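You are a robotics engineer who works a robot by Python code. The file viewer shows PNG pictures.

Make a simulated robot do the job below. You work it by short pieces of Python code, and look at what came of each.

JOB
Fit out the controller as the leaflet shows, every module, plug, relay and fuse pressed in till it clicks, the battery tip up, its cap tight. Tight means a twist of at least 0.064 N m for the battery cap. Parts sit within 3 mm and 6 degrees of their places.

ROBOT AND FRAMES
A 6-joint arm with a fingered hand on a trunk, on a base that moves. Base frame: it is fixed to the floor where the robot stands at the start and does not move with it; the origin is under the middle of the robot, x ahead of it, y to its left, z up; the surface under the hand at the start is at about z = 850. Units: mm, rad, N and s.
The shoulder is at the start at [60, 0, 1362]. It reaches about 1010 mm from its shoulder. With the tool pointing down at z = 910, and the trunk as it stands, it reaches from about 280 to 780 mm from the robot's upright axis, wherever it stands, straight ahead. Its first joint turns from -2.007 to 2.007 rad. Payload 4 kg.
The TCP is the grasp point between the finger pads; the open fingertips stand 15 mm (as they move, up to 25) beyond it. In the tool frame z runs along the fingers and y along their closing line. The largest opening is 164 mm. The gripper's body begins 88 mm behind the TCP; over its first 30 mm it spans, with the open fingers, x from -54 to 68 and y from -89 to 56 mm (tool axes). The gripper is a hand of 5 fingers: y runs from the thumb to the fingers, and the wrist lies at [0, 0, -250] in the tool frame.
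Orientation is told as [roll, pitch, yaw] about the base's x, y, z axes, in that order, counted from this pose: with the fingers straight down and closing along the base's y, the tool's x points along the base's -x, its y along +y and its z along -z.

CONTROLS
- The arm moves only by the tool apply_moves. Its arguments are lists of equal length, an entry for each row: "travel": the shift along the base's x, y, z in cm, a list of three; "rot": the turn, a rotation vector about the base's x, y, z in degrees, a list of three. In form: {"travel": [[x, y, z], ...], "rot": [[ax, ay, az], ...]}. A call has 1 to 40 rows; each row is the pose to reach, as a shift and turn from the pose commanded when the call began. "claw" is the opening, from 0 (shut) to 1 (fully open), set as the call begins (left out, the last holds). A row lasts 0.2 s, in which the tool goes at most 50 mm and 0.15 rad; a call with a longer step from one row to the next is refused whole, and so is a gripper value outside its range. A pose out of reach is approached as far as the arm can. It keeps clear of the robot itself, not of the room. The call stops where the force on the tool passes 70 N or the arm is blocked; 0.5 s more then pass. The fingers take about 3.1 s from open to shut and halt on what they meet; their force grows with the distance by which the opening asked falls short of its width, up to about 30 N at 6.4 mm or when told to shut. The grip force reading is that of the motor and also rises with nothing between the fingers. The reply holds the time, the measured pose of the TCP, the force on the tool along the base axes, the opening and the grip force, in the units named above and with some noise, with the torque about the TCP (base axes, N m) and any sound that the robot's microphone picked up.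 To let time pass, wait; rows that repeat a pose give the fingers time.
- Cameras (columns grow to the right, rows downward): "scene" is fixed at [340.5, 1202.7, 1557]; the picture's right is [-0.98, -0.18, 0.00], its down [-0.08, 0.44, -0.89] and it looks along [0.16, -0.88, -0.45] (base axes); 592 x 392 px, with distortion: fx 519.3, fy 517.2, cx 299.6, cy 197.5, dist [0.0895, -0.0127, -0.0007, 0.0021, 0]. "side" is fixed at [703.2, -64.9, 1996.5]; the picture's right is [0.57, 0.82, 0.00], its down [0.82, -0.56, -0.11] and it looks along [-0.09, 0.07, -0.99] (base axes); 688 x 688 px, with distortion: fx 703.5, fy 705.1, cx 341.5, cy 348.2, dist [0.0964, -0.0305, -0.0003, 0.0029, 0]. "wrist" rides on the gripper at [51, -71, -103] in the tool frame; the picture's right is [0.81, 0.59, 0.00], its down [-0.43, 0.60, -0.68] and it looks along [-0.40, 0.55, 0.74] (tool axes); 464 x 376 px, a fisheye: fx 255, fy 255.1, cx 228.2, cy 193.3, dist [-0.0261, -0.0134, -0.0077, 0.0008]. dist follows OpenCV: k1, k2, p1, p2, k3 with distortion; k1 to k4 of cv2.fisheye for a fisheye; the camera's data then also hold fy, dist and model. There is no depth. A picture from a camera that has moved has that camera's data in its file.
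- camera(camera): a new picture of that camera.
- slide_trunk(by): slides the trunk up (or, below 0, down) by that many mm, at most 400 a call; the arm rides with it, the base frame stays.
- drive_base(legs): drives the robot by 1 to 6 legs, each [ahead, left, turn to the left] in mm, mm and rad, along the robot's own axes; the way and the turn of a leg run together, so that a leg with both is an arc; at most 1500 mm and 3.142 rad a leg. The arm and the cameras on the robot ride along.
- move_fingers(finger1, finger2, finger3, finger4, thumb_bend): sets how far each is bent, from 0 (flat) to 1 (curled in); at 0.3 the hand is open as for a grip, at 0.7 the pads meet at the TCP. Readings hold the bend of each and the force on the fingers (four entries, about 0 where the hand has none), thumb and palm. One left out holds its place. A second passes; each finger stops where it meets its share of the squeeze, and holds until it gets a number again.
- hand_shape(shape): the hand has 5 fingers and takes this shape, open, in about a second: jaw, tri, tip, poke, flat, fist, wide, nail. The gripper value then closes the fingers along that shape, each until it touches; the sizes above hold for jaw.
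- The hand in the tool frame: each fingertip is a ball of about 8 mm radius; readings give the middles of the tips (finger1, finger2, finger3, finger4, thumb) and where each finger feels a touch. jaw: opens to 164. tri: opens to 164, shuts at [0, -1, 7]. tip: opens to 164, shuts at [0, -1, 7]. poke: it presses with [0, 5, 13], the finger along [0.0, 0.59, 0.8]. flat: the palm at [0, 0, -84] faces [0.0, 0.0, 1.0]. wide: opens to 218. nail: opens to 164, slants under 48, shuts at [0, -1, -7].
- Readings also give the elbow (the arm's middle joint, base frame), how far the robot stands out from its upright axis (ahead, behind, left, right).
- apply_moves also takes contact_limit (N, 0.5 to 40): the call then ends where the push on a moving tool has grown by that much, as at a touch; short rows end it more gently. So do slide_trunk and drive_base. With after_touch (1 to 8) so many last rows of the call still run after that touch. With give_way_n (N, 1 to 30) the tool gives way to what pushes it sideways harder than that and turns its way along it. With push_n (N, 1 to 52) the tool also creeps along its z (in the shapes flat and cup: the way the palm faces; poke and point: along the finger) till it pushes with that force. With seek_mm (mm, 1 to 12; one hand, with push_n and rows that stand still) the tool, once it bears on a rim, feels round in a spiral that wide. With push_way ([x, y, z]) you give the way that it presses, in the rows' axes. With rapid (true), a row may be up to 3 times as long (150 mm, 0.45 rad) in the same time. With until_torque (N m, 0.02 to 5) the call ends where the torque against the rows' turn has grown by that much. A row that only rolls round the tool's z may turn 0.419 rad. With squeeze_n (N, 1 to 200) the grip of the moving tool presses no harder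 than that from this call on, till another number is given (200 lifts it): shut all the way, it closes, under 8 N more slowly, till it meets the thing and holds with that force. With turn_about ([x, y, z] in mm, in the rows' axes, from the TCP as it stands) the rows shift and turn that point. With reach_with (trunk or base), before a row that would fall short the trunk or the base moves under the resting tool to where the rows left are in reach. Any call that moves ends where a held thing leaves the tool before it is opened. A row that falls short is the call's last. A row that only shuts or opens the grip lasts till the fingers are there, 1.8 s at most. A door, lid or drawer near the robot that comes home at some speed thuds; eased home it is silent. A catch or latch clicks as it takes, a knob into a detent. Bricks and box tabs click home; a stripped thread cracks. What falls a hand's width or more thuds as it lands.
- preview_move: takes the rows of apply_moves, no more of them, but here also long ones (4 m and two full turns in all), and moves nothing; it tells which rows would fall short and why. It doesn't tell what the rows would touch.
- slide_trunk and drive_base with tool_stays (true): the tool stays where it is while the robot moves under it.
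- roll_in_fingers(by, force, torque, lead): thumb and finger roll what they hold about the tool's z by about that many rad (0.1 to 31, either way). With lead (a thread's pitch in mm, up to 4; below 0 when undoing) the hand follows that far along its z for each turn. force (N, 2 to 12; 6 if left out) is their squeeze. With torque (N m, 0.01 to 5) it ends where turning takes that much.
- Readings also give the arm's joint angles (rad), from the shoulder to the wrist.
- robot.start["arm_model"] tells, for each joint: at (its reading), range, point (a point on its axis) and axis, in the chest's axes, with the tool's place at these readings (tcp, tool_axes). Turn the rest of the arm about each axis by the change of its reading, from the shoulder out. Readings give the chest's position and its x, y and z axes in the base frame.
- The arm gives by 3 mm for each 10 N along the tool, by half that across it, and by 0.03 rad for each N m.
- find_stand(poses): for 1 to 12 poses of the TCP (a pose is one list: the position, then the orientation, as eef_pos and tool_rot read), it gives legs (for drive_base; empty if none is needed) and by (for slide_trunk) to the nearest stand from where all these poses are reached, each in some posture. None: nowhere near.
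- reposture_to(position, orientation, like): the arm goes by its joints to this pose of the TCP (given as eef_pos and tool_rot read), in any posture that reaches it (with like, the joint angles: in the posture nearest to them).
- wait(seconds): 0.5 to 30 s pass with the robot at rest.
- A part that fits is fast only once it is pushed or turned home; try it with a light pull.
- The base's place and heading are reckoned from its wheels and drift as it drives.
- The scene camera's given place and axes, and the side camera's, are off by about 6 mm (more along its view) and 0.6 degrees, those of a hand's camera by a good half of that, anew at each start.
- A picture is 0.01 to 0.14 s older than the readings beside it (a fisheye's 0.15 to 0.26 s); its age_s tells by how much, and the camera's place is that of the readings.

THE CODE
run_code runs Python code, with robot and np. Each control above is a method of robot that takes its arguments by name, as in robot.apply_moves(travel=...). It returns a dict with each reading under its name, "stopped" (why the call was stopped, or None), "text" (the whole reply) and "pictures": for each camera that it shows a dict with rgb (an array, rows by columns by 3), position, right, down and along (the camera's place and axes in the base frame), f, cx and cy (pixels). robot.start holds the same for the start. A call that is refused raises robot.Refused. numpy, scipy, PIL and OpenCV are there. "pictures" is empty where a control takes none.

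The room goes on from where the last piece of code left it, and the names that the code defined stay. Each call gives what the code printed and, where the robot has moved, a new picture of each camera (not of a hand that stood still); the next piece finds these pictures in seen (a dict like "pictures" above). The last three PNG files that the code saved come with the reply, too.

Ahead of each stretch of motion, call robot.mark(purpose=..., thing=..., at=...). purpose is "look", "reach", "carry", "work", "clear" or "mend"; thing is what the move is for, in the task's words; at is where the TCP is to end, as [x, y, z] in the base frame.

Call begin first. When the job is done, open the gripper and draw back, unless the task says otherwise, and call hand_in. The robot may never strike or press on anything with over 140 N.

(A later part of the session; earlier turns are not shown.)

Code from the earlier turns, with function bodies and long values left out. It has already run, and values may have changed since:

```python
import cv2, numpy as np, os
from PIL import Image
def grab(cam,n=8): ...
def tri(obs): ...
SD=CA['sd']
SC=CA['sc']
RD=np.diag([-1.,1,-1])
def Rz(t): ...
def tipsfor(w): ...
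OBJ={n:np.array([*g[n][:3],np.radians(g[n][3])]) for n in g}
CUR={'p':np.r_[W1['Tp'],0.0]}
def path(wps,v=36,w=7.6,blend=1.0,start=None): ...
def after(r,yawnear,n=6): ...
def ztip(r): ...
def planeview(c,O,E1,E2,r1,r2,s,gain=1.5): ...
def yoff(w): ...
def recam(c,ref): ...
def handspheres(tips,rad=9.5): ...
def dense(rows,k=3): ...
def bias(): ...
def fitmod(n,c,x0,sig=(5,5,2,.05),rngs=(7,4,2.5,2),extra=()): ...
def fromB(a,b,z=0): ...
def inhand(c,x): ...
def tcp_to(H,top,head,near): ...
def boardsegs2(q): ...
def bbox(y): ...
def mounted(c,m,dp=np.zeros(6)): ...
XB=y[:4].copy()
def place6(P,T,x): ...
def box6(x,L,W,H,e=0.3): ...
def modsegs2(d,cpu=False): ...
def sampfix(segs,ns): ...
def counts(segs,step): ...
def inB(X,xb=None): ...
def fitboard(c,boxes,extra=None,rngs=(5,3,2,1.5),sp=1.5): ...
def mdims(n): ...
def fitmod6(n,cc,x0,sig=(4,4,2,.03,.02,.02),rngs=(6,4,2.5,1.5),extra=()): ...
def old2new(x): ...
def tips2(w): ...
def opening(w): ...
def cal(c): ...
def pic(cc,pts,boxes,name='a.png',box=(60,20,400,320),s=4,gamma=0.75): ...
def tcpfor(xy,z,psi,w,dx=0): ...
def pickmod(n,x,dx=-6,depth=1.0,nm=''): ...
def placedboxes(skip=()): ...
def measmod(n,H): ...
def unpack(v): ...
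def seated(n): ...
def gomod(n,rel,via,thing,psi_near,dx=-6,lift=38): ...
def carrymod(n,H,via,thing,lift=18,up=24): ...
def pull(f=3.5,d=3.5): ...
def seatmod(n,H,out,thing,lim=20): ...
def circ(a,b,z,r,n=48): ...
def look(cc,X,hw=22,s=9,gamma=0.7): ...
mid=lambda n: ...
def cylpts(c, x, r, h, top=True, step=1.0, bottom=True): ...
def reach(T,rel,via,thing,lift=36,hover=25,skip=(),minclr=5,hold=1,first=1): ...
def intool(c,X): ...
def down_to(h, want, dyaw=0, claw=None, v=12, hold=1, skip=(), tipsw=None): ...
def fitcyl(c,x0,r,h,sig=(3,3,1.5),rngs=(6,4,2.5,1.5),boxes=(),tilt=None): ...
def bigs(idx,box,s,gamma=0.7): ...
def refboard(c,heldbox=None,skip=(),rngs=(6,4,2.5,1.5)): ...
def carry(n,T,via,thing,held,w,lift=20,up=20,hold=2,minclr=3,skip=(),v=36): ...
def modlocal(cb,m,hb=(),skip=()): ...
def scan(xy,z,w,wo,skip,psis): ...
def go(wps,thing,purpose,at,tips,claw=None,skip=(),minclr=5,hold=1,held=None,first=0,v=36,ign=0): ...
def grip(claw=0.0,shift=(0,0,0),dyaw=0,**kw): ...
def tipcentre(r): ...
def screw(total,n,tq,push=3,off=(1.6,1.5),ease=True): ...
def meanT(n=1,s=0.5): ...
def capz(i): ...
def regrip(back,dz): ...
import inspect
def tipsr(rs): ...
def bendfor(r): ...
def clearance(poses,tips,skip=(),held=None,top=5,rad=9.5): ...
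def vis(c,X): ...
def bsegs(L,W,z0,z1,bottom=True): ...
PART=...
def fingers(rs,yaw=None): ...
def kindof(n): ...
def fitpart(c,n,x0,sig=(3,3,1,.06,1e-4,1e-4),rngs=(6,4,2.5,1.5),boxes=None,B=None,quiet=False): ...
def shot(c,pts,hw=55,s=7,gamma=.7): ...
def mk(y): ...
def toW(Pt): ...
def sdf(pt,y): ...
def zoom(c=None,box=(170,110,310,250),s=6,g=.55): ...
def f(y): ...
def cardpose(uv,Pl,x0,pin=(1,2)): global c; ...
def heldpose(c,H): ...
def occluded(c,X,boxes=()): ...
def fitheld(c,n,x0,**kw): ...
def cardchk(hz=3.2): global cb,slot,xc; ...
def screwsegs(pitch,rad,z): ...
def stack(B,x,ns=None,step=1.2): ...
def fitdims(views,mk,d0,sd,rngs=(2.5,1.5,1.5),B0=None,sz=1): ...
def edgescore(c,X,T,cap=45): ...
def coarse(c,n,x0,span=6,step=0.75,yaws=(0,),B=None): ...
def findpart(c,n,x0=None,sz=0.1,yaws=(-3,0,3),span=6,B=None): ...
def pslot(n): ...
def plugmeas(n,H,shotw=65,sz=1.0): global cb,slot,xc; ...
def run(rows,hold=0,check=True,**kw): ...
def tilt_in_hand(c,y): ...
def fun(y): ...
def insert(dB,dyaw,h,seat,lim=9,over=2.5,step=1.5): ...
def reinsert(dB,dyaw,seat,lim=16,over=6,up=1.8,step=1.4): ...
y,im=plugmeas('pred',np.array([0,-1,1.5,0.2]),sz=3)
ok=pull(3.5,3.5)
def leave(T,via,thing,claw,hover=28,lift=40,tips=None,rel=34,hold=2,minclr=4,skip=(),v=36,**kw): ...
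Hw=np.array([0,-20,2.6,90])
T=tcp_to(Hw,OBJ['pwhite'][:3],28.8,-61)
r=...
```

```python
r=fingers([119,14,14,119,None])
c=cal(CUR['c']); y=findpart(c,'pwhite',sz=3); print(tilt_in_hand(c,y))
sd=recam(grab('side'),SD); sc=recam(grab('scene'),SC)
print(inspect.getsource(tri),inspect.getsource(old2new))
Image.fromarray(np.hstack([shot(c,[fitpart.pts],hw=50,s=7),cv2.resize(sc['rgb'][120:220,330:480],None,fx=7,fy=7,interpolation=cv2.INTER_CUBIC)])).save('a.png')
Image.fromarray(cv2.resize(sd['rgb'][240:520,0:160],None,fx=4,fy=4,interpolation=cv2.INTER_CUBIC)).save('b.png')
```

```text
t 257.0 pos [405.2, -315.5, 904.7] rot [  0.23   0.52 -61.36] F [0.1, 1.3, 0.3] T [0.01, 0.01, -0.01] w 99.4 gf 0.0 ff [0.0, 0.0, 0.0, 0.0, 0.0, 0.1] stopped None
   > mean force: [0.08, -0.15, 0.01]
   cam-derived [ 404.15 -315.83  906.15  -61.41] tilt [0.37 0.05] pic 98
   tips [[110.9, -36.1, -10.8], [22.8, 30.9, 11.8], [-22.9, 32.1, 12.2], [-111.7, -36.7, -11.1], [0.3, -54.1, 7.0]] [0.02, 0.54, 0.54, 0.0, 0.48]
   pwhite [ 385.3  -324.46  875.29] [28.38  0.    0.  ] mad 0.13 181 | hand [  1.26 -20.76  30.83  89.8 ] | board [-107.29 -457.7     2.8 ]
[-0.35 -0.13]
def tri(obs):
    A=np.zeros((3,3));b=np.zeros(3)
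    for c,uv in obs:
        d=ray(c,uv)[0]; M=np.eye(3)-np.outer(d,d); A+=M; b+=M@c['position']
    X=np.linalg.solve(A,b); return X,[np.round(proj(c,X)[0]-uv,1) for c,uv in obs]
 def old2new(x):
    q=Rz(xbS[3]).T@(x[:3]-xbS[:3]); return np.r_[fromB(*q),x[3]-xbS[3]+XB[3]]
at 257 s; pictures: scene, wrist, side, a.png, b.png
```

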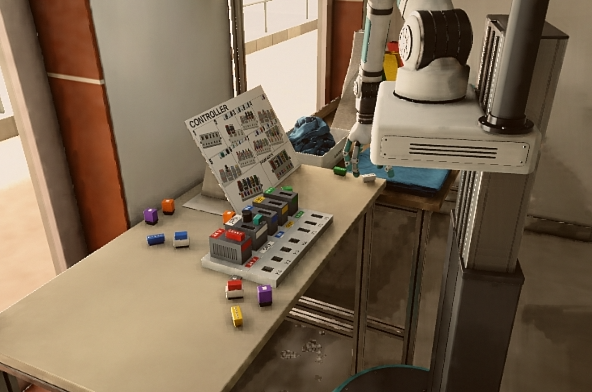

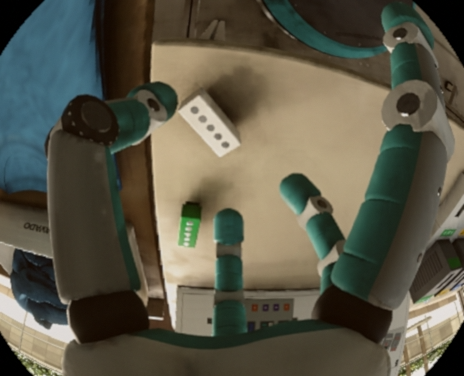

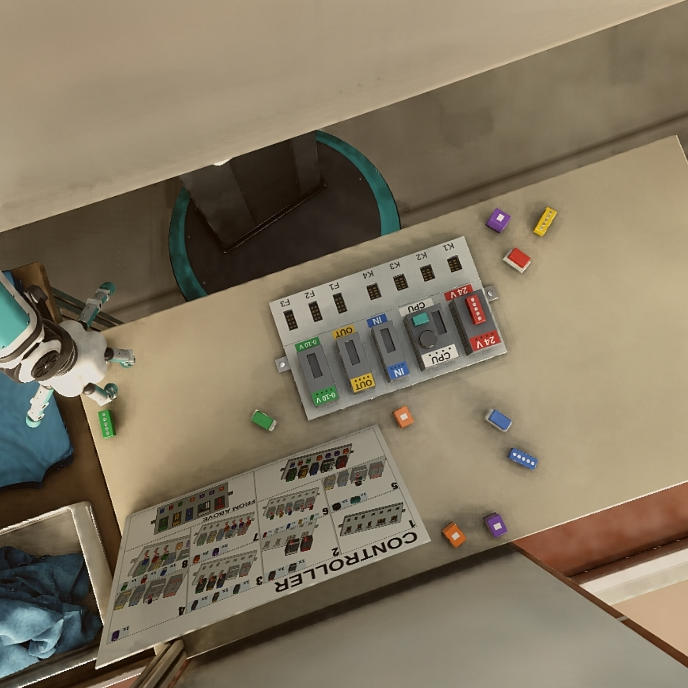

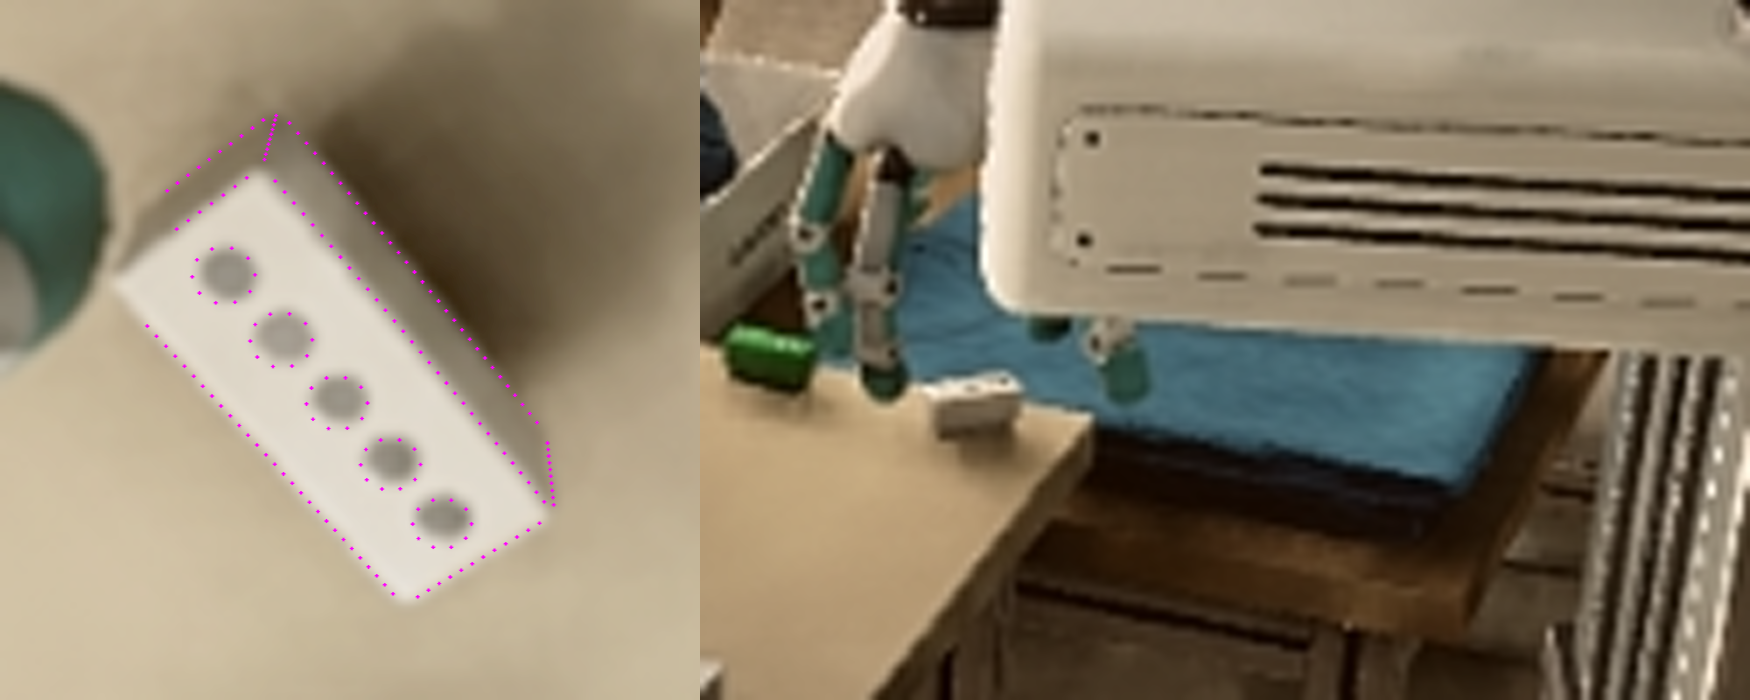

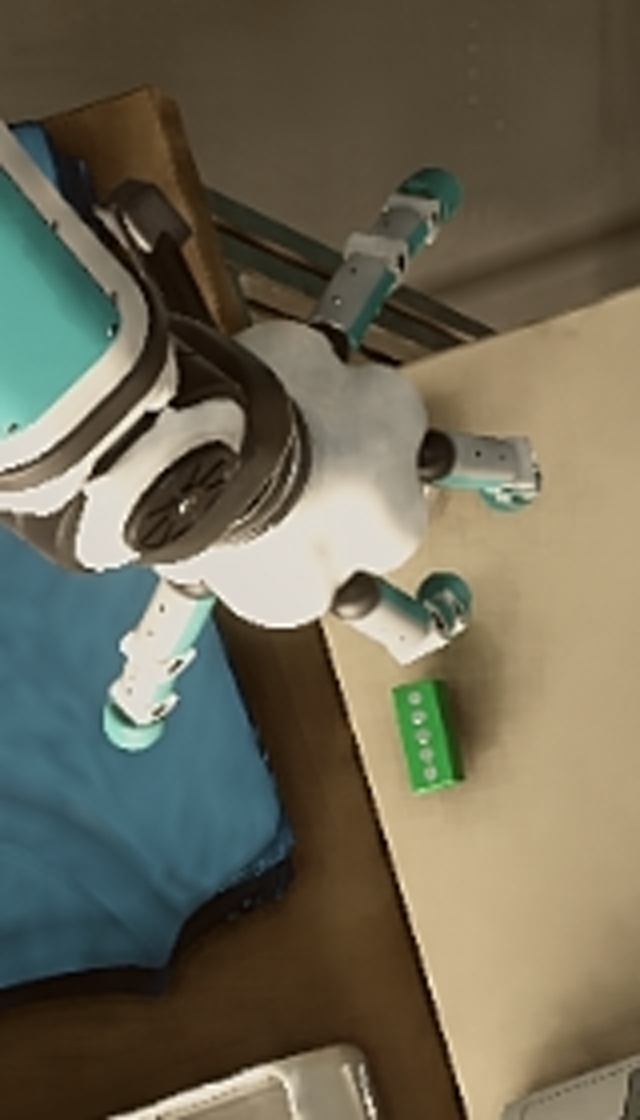

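```python
print(tri([(sd,np.array([10,270.5])),(sc,np.array([439.3,190]))])); print(tri([(sd,np.array([39.3,262])),(sc,np.array([439.3,205]))]))
print(CUR['p'])
for hz in (31.5,33):
    y=fitpart(c,'pwhite',heldpose(c,np.array([1.26-0.38*(hz-30.8),-20.76+0.38*(hz-30.8),hz,89.8])),sig=(2,2,.02,.05,1e-4,1e-4),rngs=(2,1.5,1.5))
y=findpart(c,'pgreen',sz=3); y=findpart(c,'pgreen',sz=.02)
```

```text
(array([ 163.81, -369.52,  814.02]), [array([-1. , -0.9]), array([-0.6,  0.2])])
(array([ 162.88, -329.67,  779.67]), [array([-1.1, -1.1]), array([-0.8,  0.3])])
[ 404.83 -316.36  905.4   -61.2 ]
   pwhite [ 385.6  -324.55  874.62] [28.43  0.   -0.  ] mad 0.14 182 | hand [  1.03 -20.54  31.5   89.84] | board [-106.98 -457.71    2.13]
   pwhite [ 386.2  -324.78  873.12] [28.53  0.    0.  ] mad 0.25 182 | hand [  0.53 -20.12  32.99  89.95] | board [-106.34 -457.78    0.63]
   pgreen [ 486.42 -362.27  870.1 ] [-19.38  -0.    -0.  ] mad 0.27 194 | hand [-80.37  49.94  35.68  42.03] | board [   0.2  -467.87   -2.39]
   pgreen [ 483.11 -361.31  872.8 ] [-19.7  -0.    0. ] mad 0.26 196 | hand [-77.92  47.49  32.99  41.71] | board [  -3.26 -467.81    0.31]
at 257 s; pictures: none, as the robot has not moved
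```

```python
def run(rows,hold=0,check=True,tilt=None,**kw):
    rows=np.array(rows,float); rows=np.vstack([rows]+[rows[-1:]]*hold); d=rows-CUR['p']
    rot=[[0,0,float(a)] for a in d[:,3]]
    if tilt is not None: rot=[[tilt[0]*min(1,(i+1)/3),tilt[1]*min(1,(i+1)/3),v[2]] for i,v in enumerate(rot)]
    A=dict(travel=(d[:,:3]/10).tolist(),rot=rot)
    if check and np.abs(d[:,:3]).max()>15:
        t=robot.preview_move(**A)['text']
        if 'every row is in reach' not in t: raise Exception('PREVIEW: '+t)
    r=robot.apply_moves(**A,**kw)
    c=after(r,rows[-1,3])
    if r['stopped'] or 'out of reach' in r['text'] or any(k in kw for k in('push_n','give_way_n')): CUR['p']=CUR['m'].copy()
    else: CUR['p']=rows[-1].copy()
    return r
OBJ['pwhite']=np.r_[385.9,-324.7,872.7,np.radians(28.45)]; OBJ['pgreen']=np.r_[483.3,-361.6,872.7,np.radians(-19.9)]
p=CUR['p']; d=c['TR']@np.array([0.8,-20.3,32.2])-Rz(np.radians(-61.5))@RD@np.array([0,-20.3,2.6])
u=np.array([0.02,0.06,0.12,0.2,0.3,0.42,0.56,0.7,0.83,0.93,1.0]); rows=[p+np.r_[d[:2]*min(1,3*k),d[2]*k,-0.1*min(1,3*k)] for k in u]
r=run(rows,hold=1,tilt=(-0.37,-0.05)); print(r['fingertips'])
c=cal(CUR['c']); y=findpart(c,'pwhite',heldpose(c,np.array([0,-20.3,2.6,90])),sz=1,span=3,yaws=(0,)); Image.fromarray(shot(c,[fitpart.pts],hw=65,s=7)).save('a.png')
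```

```text
t 259.6 pos [403.8, -317.6, 876.1] rot [  0.11   0.   -61.36] F [0.4, 0.4, 0.4] T [0.01, -0.01, 0.0] w 99.2 gf 0.1 ff [0.0, 0.0, 0.0, 0.0, 0.0, 0.1] stopped None
   > joints allow a turn about the tool's z of: [4.712, -1.222]
   cam-derived [ 405.11 -316.8   875.79  -61.37] tilt [ 0.07 -0.2 ] pic 99
[[110.7, -37.1, -10.6], [8.7, 11.9, 6.7], [-8.3, 12.1, 7.0], [-111.7, -36.7, -11.1], [0.3, -54.1, 7.0]]
   pwhite [ 388.18 -326.    872.95] [28.04 -0.   -0.  ] mad 0.29 225 | hand [  0.04 -19.28   2.77  89.4 ] | board [-104.11 -458.44    0.46]
at 260 s; pictures: scene, wrist, side, a.png
```

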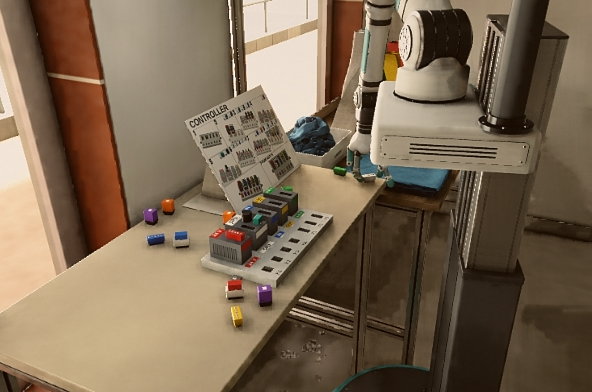

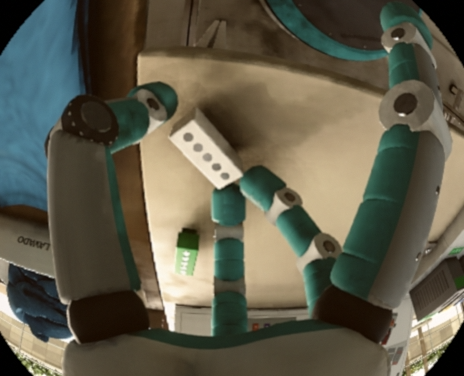

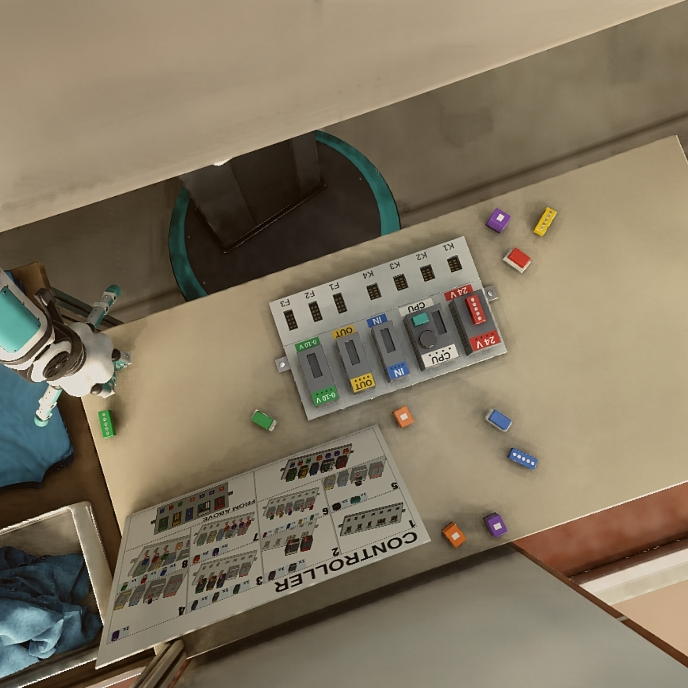

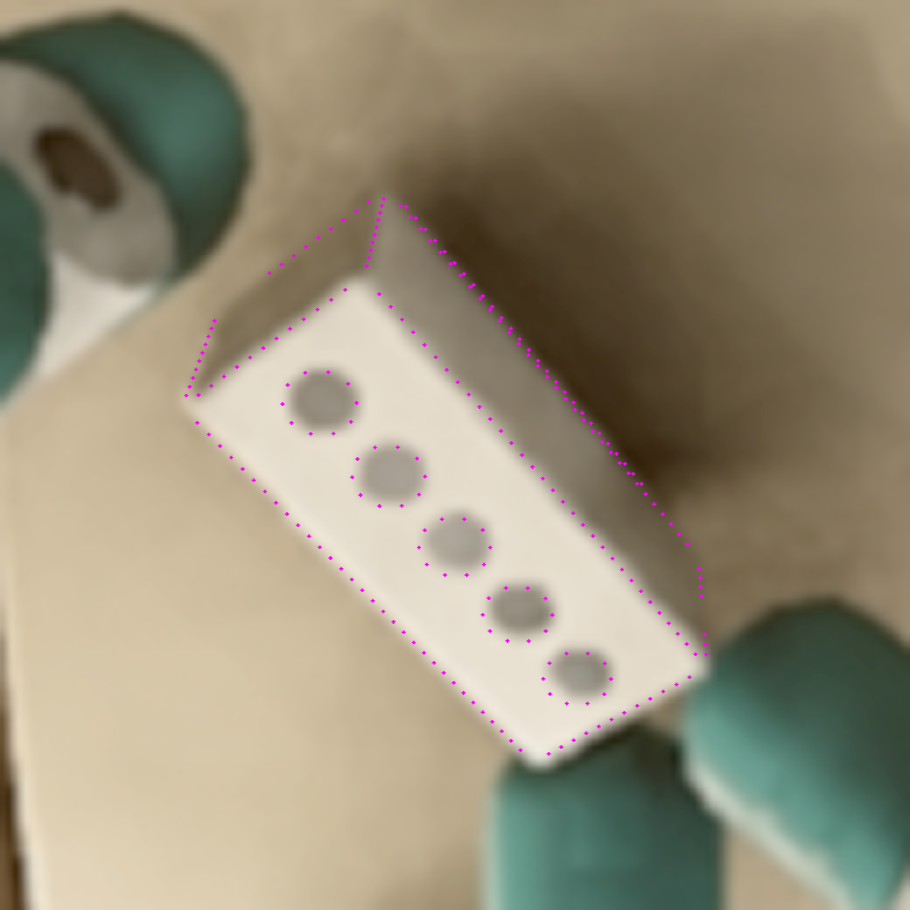

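```python
r=fingers([None,6,6,None,37]); r=robot.wait(seconds=0.5); after(r,CUR['p'][3]); print(r['fingertips'])
PARTW=[(40.8,16.6,0,-14.6,('screw',7.5,2.35,0.8)),(35.4,11.4,-14.6,-22.6)]
c=cal(CUR['c']); x=coarse(c,'pwhite',heldpose(c,np.array([0,-17.5,2.5,89.6])),span=3,B=PARTW); y=fitheld(c,'pwhite',x,sig=(2,2,1,.05,.05,.05),rngs=(2.5,1.5,1.5),B=PARTW); print(tilt_in_hand(c,y))
Image.fromarray(shot(c,[fitpart.pts],hw=65,s=7)).save('a.png')
```

```text
t 260.9 pos [403.0, -316.6, 876.5] rot [  0.11   0.   -61.36] F [-0.8, -0.1, 2.5] T [0.02, 0.02, 0.03] w 98.1 gf 9.1 ff [0.0, 3.9, 5.4, 0.1, 8.1, 0.1] stopped None
   > mean force: [-0.35, -0.18, 1.21]
   > touch: [-, [6.1, 6.2, 8.4], [-4.7, 6.7, 7.9], -, [0.8, -36.6, 8.5]]
   cam-derived [ 402.94 -317.38  876.96  -61.5 ] tilt [ 0.07 -0.12] pic 100
   tips [[110.7, -37.1, -10.6], [6.7, 11.0, 10.2], [-7.2, 11.4, 8.5], [-111.7, -36.7, -11.1], [-0.2, -42.3, 7.7]] [0.0, 0.66, 0.67, 0.0, 0.54]
t 261.4 pos [402.9, -316.5, 876.4] rot [  0.11   0.   -61.36] F [-0.9, -0.1, 2.1] T [-0.01, 0.02, 0.02] w 98.1 gf 8.9 ff [0.1, 4.2, 5.1, 0.0, 8.3, 0.0] stopped None
   > mean force: [-0.91, 0.02, 2.53]
   > touch: [-, [5.9, 5.7, 9.3], [-6.2, 6.5, 8.6], -, [0.0, -36.6, 7.9]]
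   cam-derived [ 402.8  -317.33  876.72  -61.49] tilt [ 0.1  -0.09] pic 101
[[110.7, -37.1, -10.6], [6.7, 11.0, 10.2], [-7.2, 11.4, 8.5], [-111.7, -36.7, -11.1], [-0.6, -42.2, 8.0]]
   pwhite [ 388.25 -324.82  873.98] [28.46 -0.26 -0.47] mad 0.12 189 | hand [  0.36 -16.37   2.71  89.95] | board [-104.35 -457.28    1.49]
[-0.49  0.16]
at 261 s; pictures: scene, wrist, side, a.png
```

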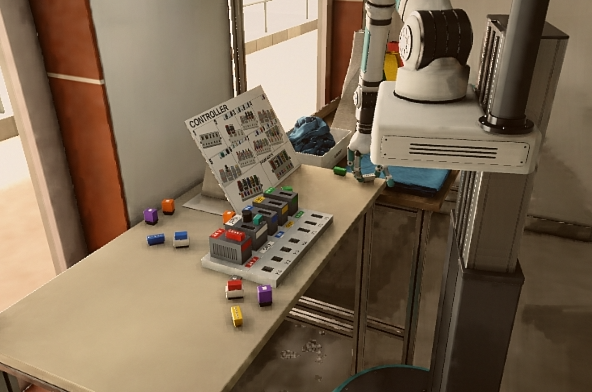

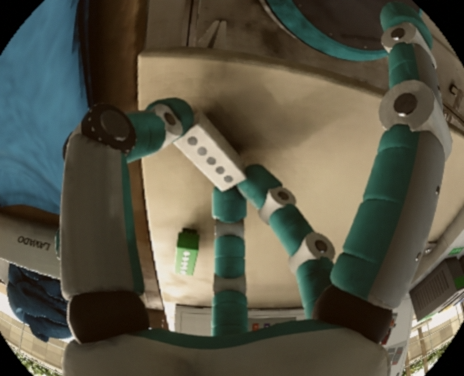

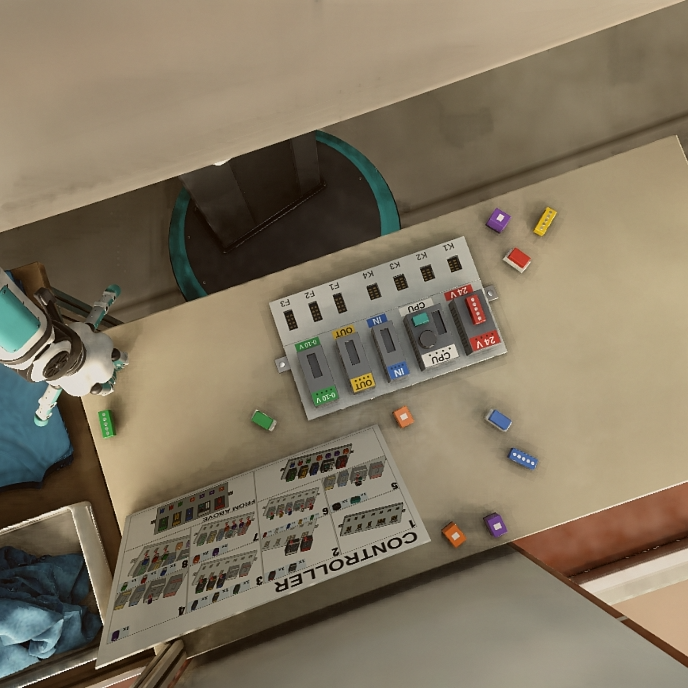

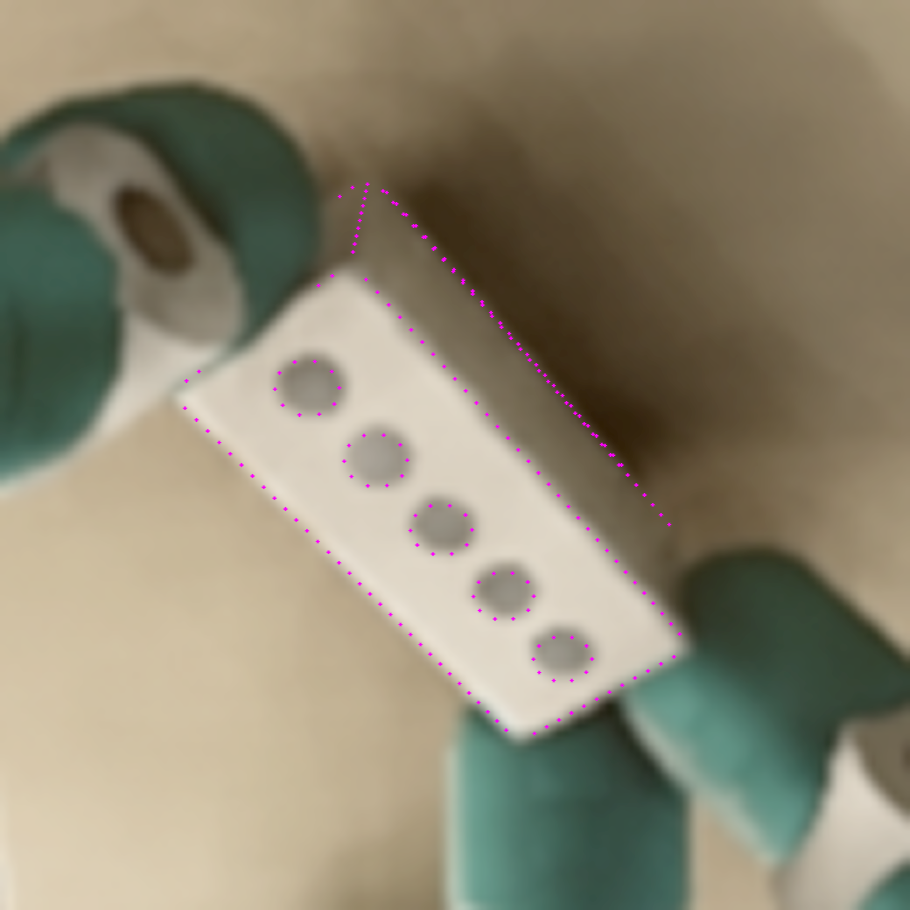

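```python
H=np.array([0.3,-16.1,3.5,89.9]); T=tcp_to(H,pslot('pwhite')+[0,0,22.6+5.5],np.degrees(XB[3])+180,75); p=CUR['p']
heldW=(np.array([-8.3,-37,2.5]),np.array([8.3,4.5,26.5]))
rows=path([p+[0,0,35,0],[465,-170,965,-20],[570,50,995,45],T+[-8,-6,34,-2],T+[0,0,18,0],T])
print(T,len(rows),clearance(dense(rows)[4:],CUR['c']['tips'],skip=['pwhite','table','bat','neck'],held=heldW))
print(clearance([T-[0,0,13,0]],CUR['c']['tips'],skip=['pwhite','table','bat','neck']))
robot.mark(purpose='carry',thing='white plug',at=[float(v) for v in T[:3]])
r=run(rows,hold=2); print(r['fingertips'])
_P=PART['plug']; PART['plug']=PARTW
y,im=plugmeas('pwhite',H,sz=3); Image.fromarray(im).save('a.png')
```

```text
[635.97 155.9  958.69  75.  ] 22 [('cap', (1.4, 'held', 57)), ('card', (3.8, 'f2', 61)), ('cpu', (5.1, 'held', 61)), ('m24', (24.8, 'f3', 61)), ('pred', (31.2, 'f3', 61))]
[('cpu', (-1.1, 'f2', 0)), ('card', (3.3, 'f2', 0)), ('cap', (6.5, 'f5', 0)), ('m24', (17.7, 'f3', 0)), ('out', (21.6, 'f1', 0))]
t 266.9 pos [636.2, 154.7, 958.2] rot [ 0.    0.   74.89] F [-0.4, 0.4, 0.0] T [-0.04, 0.03, 0.0] w 98.1 gf 7.9 ff [0.1, 3.7, 5.1, 0.1, 7.4, 0.0] stopped None
   > mean force: [0.08, -0.11, -0.51]
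   > touch: [-, [6.1, 6.9, 8.9], [-6.0, 5.5, 7.6], -, [-0.8, -36.5, 8.5]]
   > joints allow a turn about the tool's z of: [5.76, -0.175]
   cam-derived [635.95 155.12 958.63  74.88] tilt [-0.07  0.02] pic 102
[[110.7, -37.1, -10.6], [7.6, 12.1, 8.8], [-7.2, 11.4, 8.5], [-111.7, -36.7, -11.1], [-0.6, -42.2, 8.0]]
   board fit: cam shift [-0.11  0.2   0.33] [-0.11 -0.02  0.12] n 500 mad 0.14
   cpu [662.59 132.26 926.99] [-14.98  -0.15   0.07] n 261 mad 0.08 | board [41.46 55.48 54.5 ] dyaw 0.12
   slot local-global [-0.07 -0.05 -0.13]
   pwhite [651.18 150.91 955.48] [165.02   2.36  -0.75] mad 0.16 188 | hand [  0.28 -15.95   3.5   90.03] | board [25.59 70.51 82.99]
      foot-slot [-0.07  0.39  5.81] top-slot [-0.11 -0.59 28.39] dyaw 0.12
   pwhite [651.52 150.42 956.38] [164.65   2.74  -1.44] mad 0.12 167 | hand [  0.67 -16.42   2.59  89.65] | board [26.05 70.13 83.89]
      foot-slot [0.62 0.22 6.73] top-slot [ 0.35 -0.97 29.29] dyaw -0.25
at 267 s; pictures: scene, wrist, side, a.png
```

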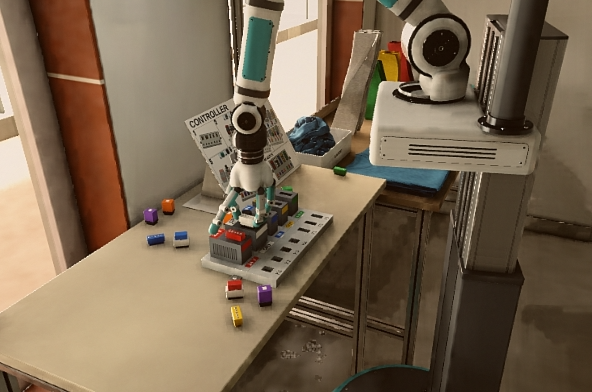

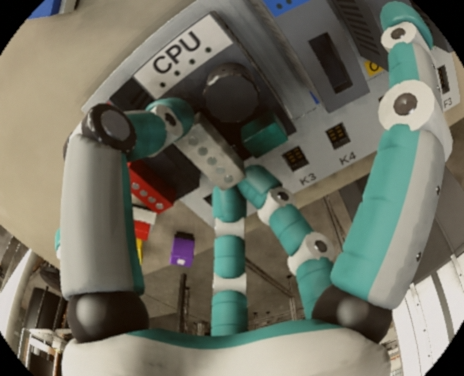

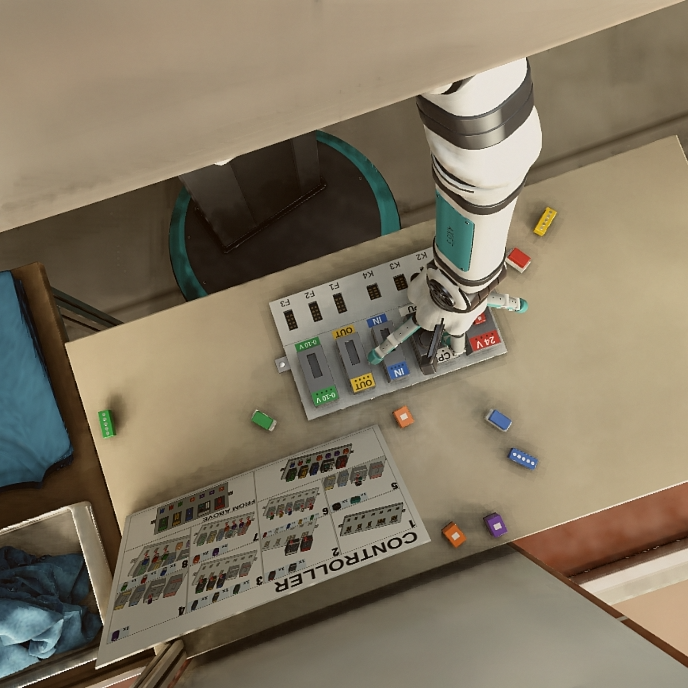

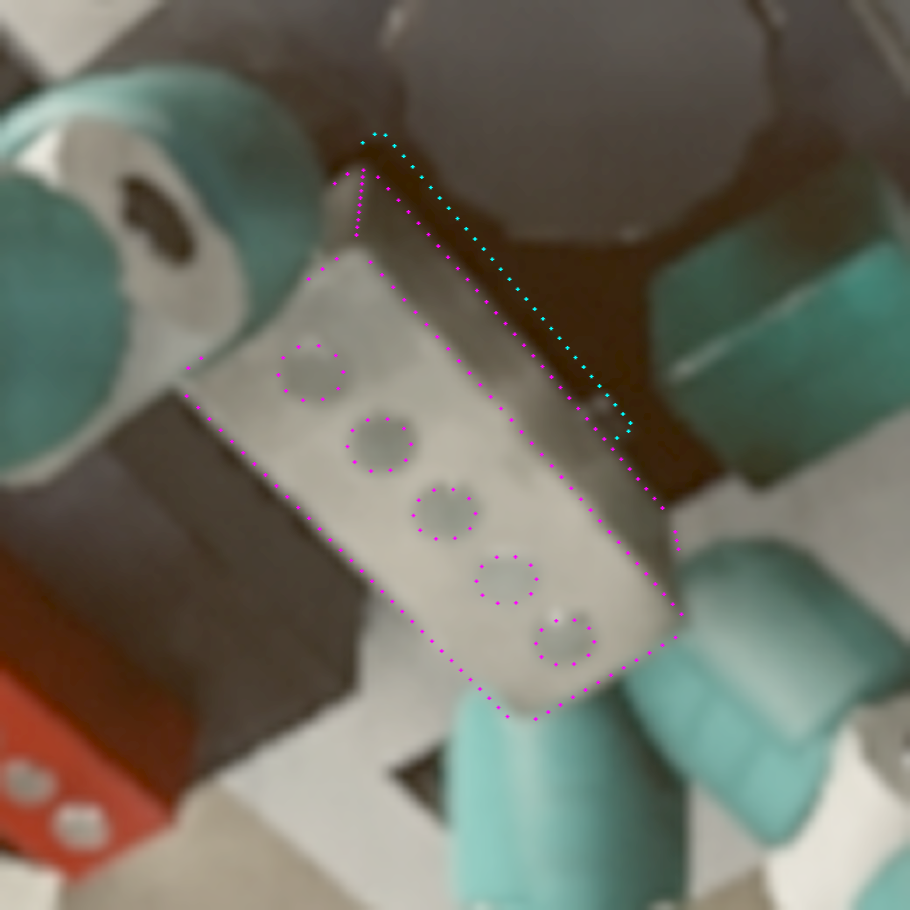

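```python
robot.mark(purpose='work',thing='white plug',at=[636.0,155.9,946.0])
r=insert([0,0.1],0,5.9,6.8,lim=14,over=5.5,step=1.3); print(r['fingertips'])
y,im=plugmeas('pwhite',H,sz=3); Image.fromarray(im).save('a.png')
```

```text
t 270.2 pos [637.8, 156.8, 945.9] rot [-0.52 -0.11 75.06] F [0.0, 2.4, 0.1] T [0.03, 0.0, 0.05] w 98.0 gf 7.2 ff [0.0, 3.4, 5.1, 0.1, 6.4, 0.0] stopped stopped in row 14: the force on the tool changed by as much as was asked; the commanded pose now lies on the row's line, as far along as the tool got
   > touch: [-, [5.6, 6.6, 9.0], [-6.0, 6.2, 7.4], -, [0.4, -35.9, 7.7]]
   > joints allow a turn about the tool's z of: [5.76, -0.349]
   > stopped in row 14: the force on the tool changed by as much as was asked; the commanded pose now lies on the row's line, as far along as the tool got
   cam-derived [636.57 156.05 947.62  75.03] tilt [ 0.03 -0.54] pic 103
   sunk 11.0 of 12.7 no sound
[[110.7, -37.1, -10.6], [7.6, 12.1, 8.8], [-7.2, 11.4, 8.5], [-111.7, -36.7, -11.1], [0.3, -42.6, 6.4]]
   board fit: cam shift [-1.   -1.79 -0.02] [-0.23 -0.02  0.1 ] n 482 mad 0.14
   cpu [662.58 132.19 927.06] [-15.11  -0.03  -0.18] n 236 mad 0.08 | board [41.47 55.41 54.57] dyaw -0.01
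   slot local-global [-0.03 -0.09 -0.07]
   pwhite [650.6  150.63 944.27] [166.25   4.56  -0.66] mad 0.13 113 | hand [ -0.34 -15.42   3.49  91.11] | board [25.1  70.09 71.78]
      foot-slot [-0.82  0.79 -5.35] top-slot [-0.6  -1.01 17.18] dyaw 1.35
   pwhite [650.83 150.2  945.08] [165.73   3.99  -1.44] mad 0.14 117 | hand [  0.02 -15.76   2.69  90.6 ] | board [25.43 69.73 72.59]
      foot-slot [-0.13  0.3  -4.55] top-slot [-0.27 -1.37 17.99] dyaw 0.83
at 270 s; pictures: scene, wrist, side, a.png
```

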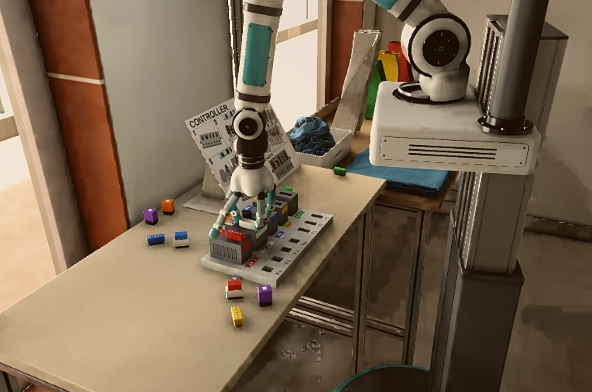

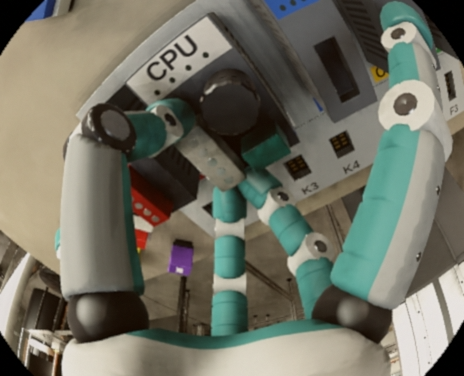

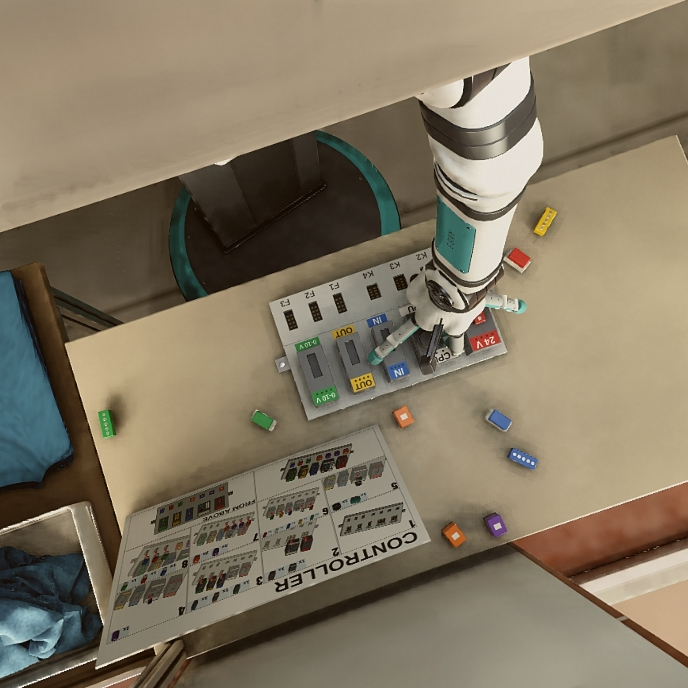

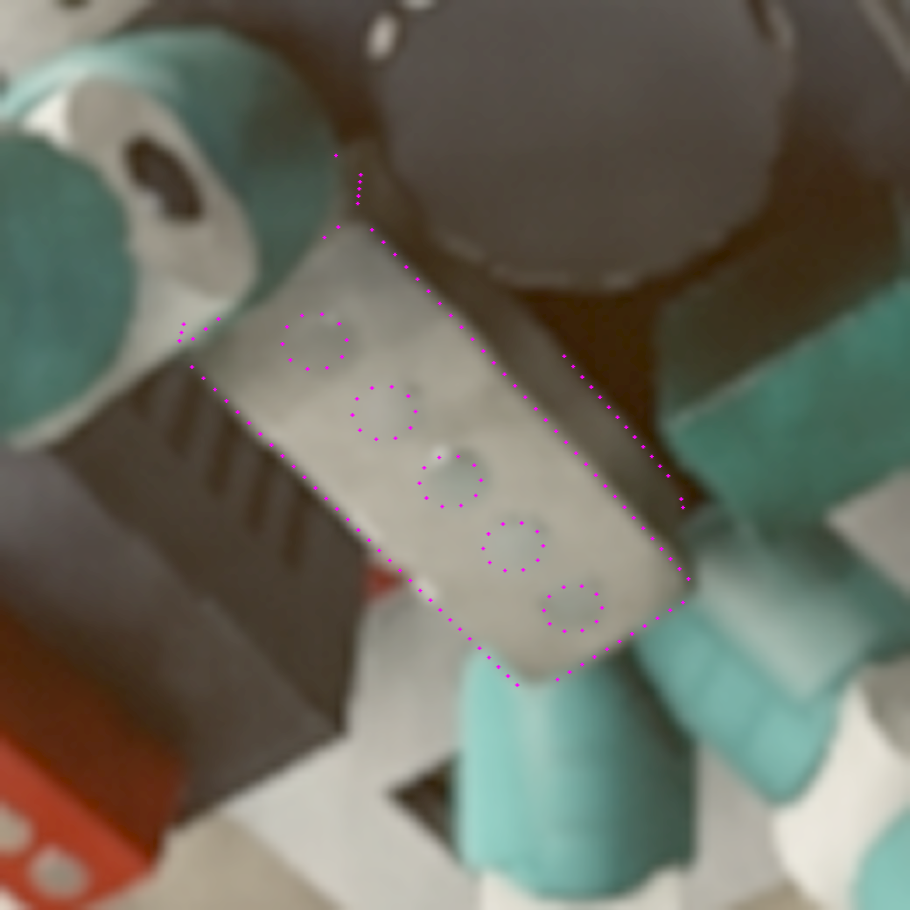

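```python
p=CUR['p']; dW=Rz(XB[3])@np.array([0.3,1.2,0])
rows=[p+np.r_[dW*0.6,-0.3],p+np.r_[dW,-0.6]]+[p+np.r_[dW+[0,0,-1.0*k],-0.6] for k in range(1,10)]
z0=CUR['m'][2]; r=run(rows,contact_limit=18,check=False,tilt=(0.4,0.1)); print(z0-CUR['m'][2],r['fingertips'])
y,im=plugmeas('pwhite',np.array([0,-15.6,2.8,90.3]),sz=3); Image.fromarray(im).save('a.png')
```

```text
t 273.1 pos [636.7, 156.0, 945.4] rot [ 0.4  -0.34 74.54] F [-1.5, 0.0, 3.2] T [0.01, 0.02, -0.01] w 98.1 gf 6.1 ff [0.0, 3.7, 4.4, 0.1, 3.6, 0.0] stopped stopped in row 11: the force on the tool changed by as much as was asked; the commanded pose now lies on the row's line, as far along as the tool got
   > touch: [-, [6.8, 7.1, 12.8], [-4.8, 4.6, 6.4], -, [0.0, -38.7, 7.8]]
   > joints allow a turn about the tool's z of: [5.76, -0.175]
   > stopped in row 11: the force on the tool changed by as much as was asked; the commanded pose now lies on the row's line, as far along as the tool got
   cam-derived [635.33 157.62 946.67  74.55] tilt [0.53 0.24] pic 104
0.9511228311960167 [[110.7, -37.1, -10.6], [8.0, 10.1, 8.3], [-7.1, 10.0, 6.9], [-111.7, -36.7, -11.1], [0.5, -44.0, 7.9]]
   board fit: cam shift [-0.32 -2.09 -0.59] [-0.24  0.05  0.03] n 482 mad 0.14
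   cpu [662.58 132.18 927.1 ] [-15.13  -0.01  -0.12] n 232 mad 0.09 | board [41.48 55.4  54.61] dyaw -0.03
   slot local-global [-0.02 -0.09 -0.02]
   pwhite [651.27 151.41 943.18] [166.19   4.08   1.67] mad 0.17 141 | hand [ -0.34 -16.79   2.79  91.61] | board [25.55 71.02 70.69]
      foot-slot [-1.21  1.3  -6.44] top-slot [-0.15 -0.08 16.09] dyaw 1.29
   pwhite [651.68 150.75 944.29] [165.63   3.07   0.78] mad 0.13 144 | hand [  0.18 -17.35   1.67  91.05] | board [26.11 70.49 71.8 ]
      foot-slot [-0.21  0.48 -5.36] top-slot [ 0.41 -0.61 17.2 ] dyaw 0.72
at 273 s; pictures: scene, wrist, side, a.png
```

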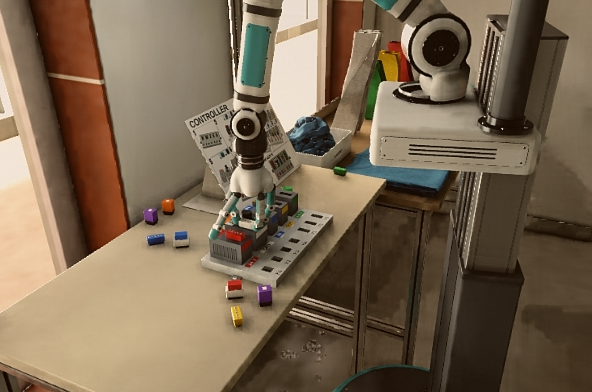

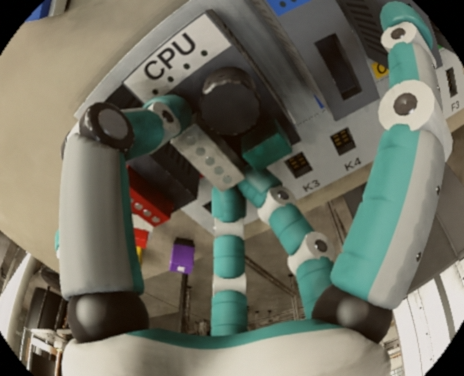

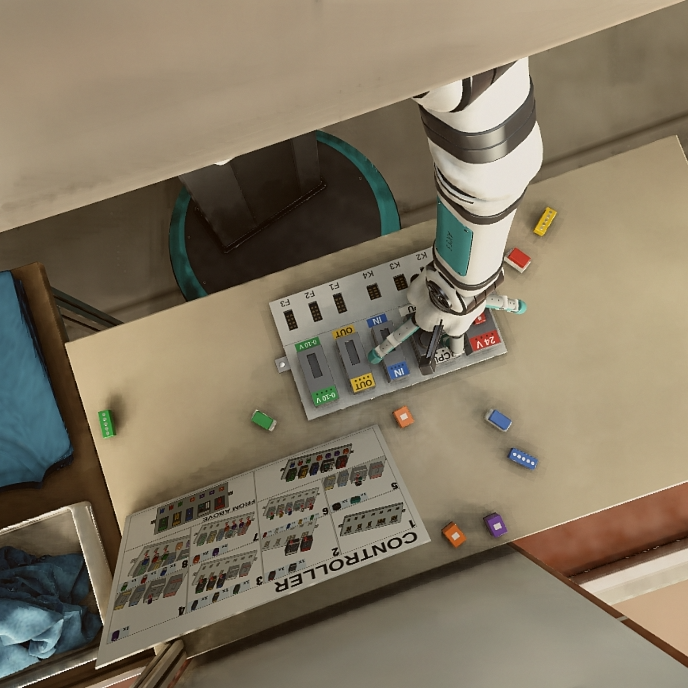

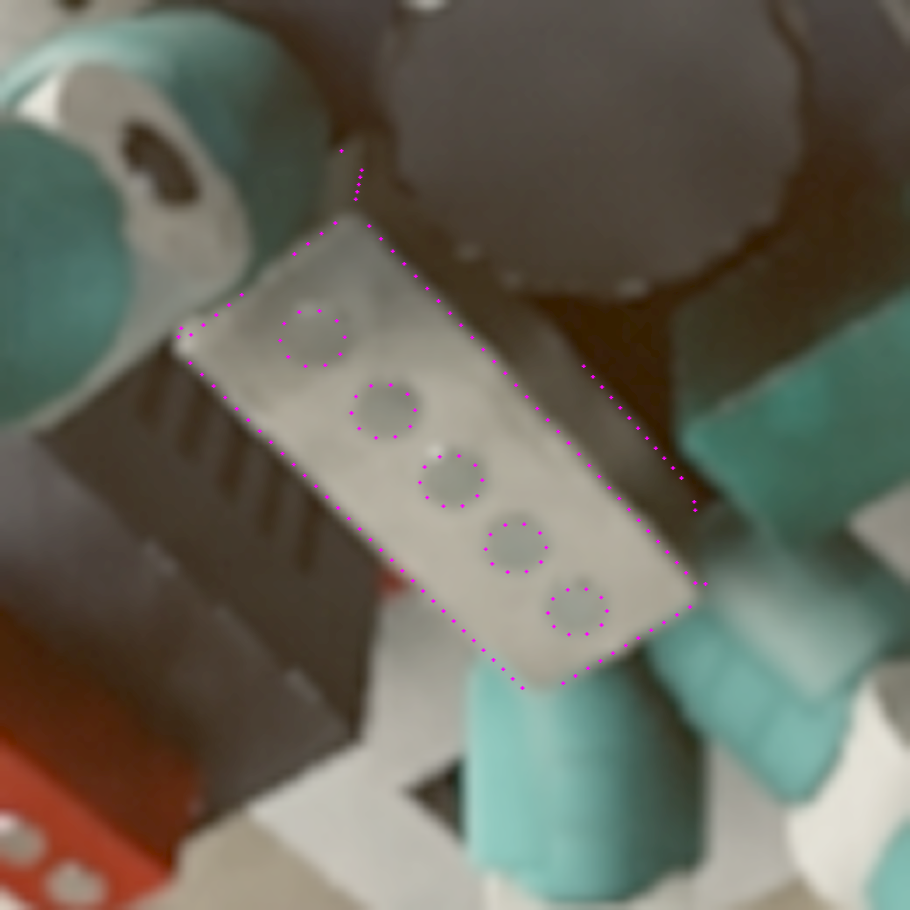

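```python
OBJ['pwhite']=np.r_[pslot('pwhite')+[0,0,17.2],XB[3]]
robot.mark(purpose='mend',thing='white plug',at=[float(v) for v in pslot('pwhite')+[0,0,31]])
r=fingers([None,17,17,None,51])
cb=refboard(CUR['c']); y=fitheld(cb,'pwhite',np.r_[pslot('pwhite')+[0,0,17],XB[3]+np.pi],sig=(.4,.4,2,.02,.05,.05),rngs=(2.5,1.5,1.5)); print(inB(y)-inB(pslot('pwhite')))
Image.fromarray(shot(cb,[fitpart.pts],hw=65,s=7,gamma=.6)).save('a.png')
```

```text
t 274.4 pos [636.4, 155.8, 945.3] rot [ 0.4  -0.34 74.43] F [-0.3, 1.0, 3.3] T [0.0, 0.03, -0.02] w 99.5 gf 1.3 ff [0.0, 3.3, 0.1, 0.0, 0.0, 0.0] stopped None
   > mean force: [-0.41, 0.49, 2.2]
   > touch: [-, [11.4, 9.3, 18.3], -, -, -]
   cam-derived [635.11 157.31 946.59  74.5 ] tilt [0.56 0.22] pic 105
   tips [[110.7, -37.1, -10.6], [8.0, 10.1, 8.3], [-9.4, 14.0, 7.2], [-111.7, -36.7, -11.1], [0.2, -54.3, 8.1]] [0.0, 0.66, 0.66, 0.0, 0.48]
   board fit: cam shift [ 0.24 -1.79 -0.8 ] [-0.2  -0.05  0.04] n 464 mad 0.15
   pwhite [651.93 150.42 944.81] [164.52   2.17  -0.95] mad 0.15 172 | hand [  0.51 -17.33   0.9   89.97] | board [26.44 70.23 72.32]
[ 0.74 -0.87 17.72]
at 274 s; pictures: scene, wrist, side, a.png
```

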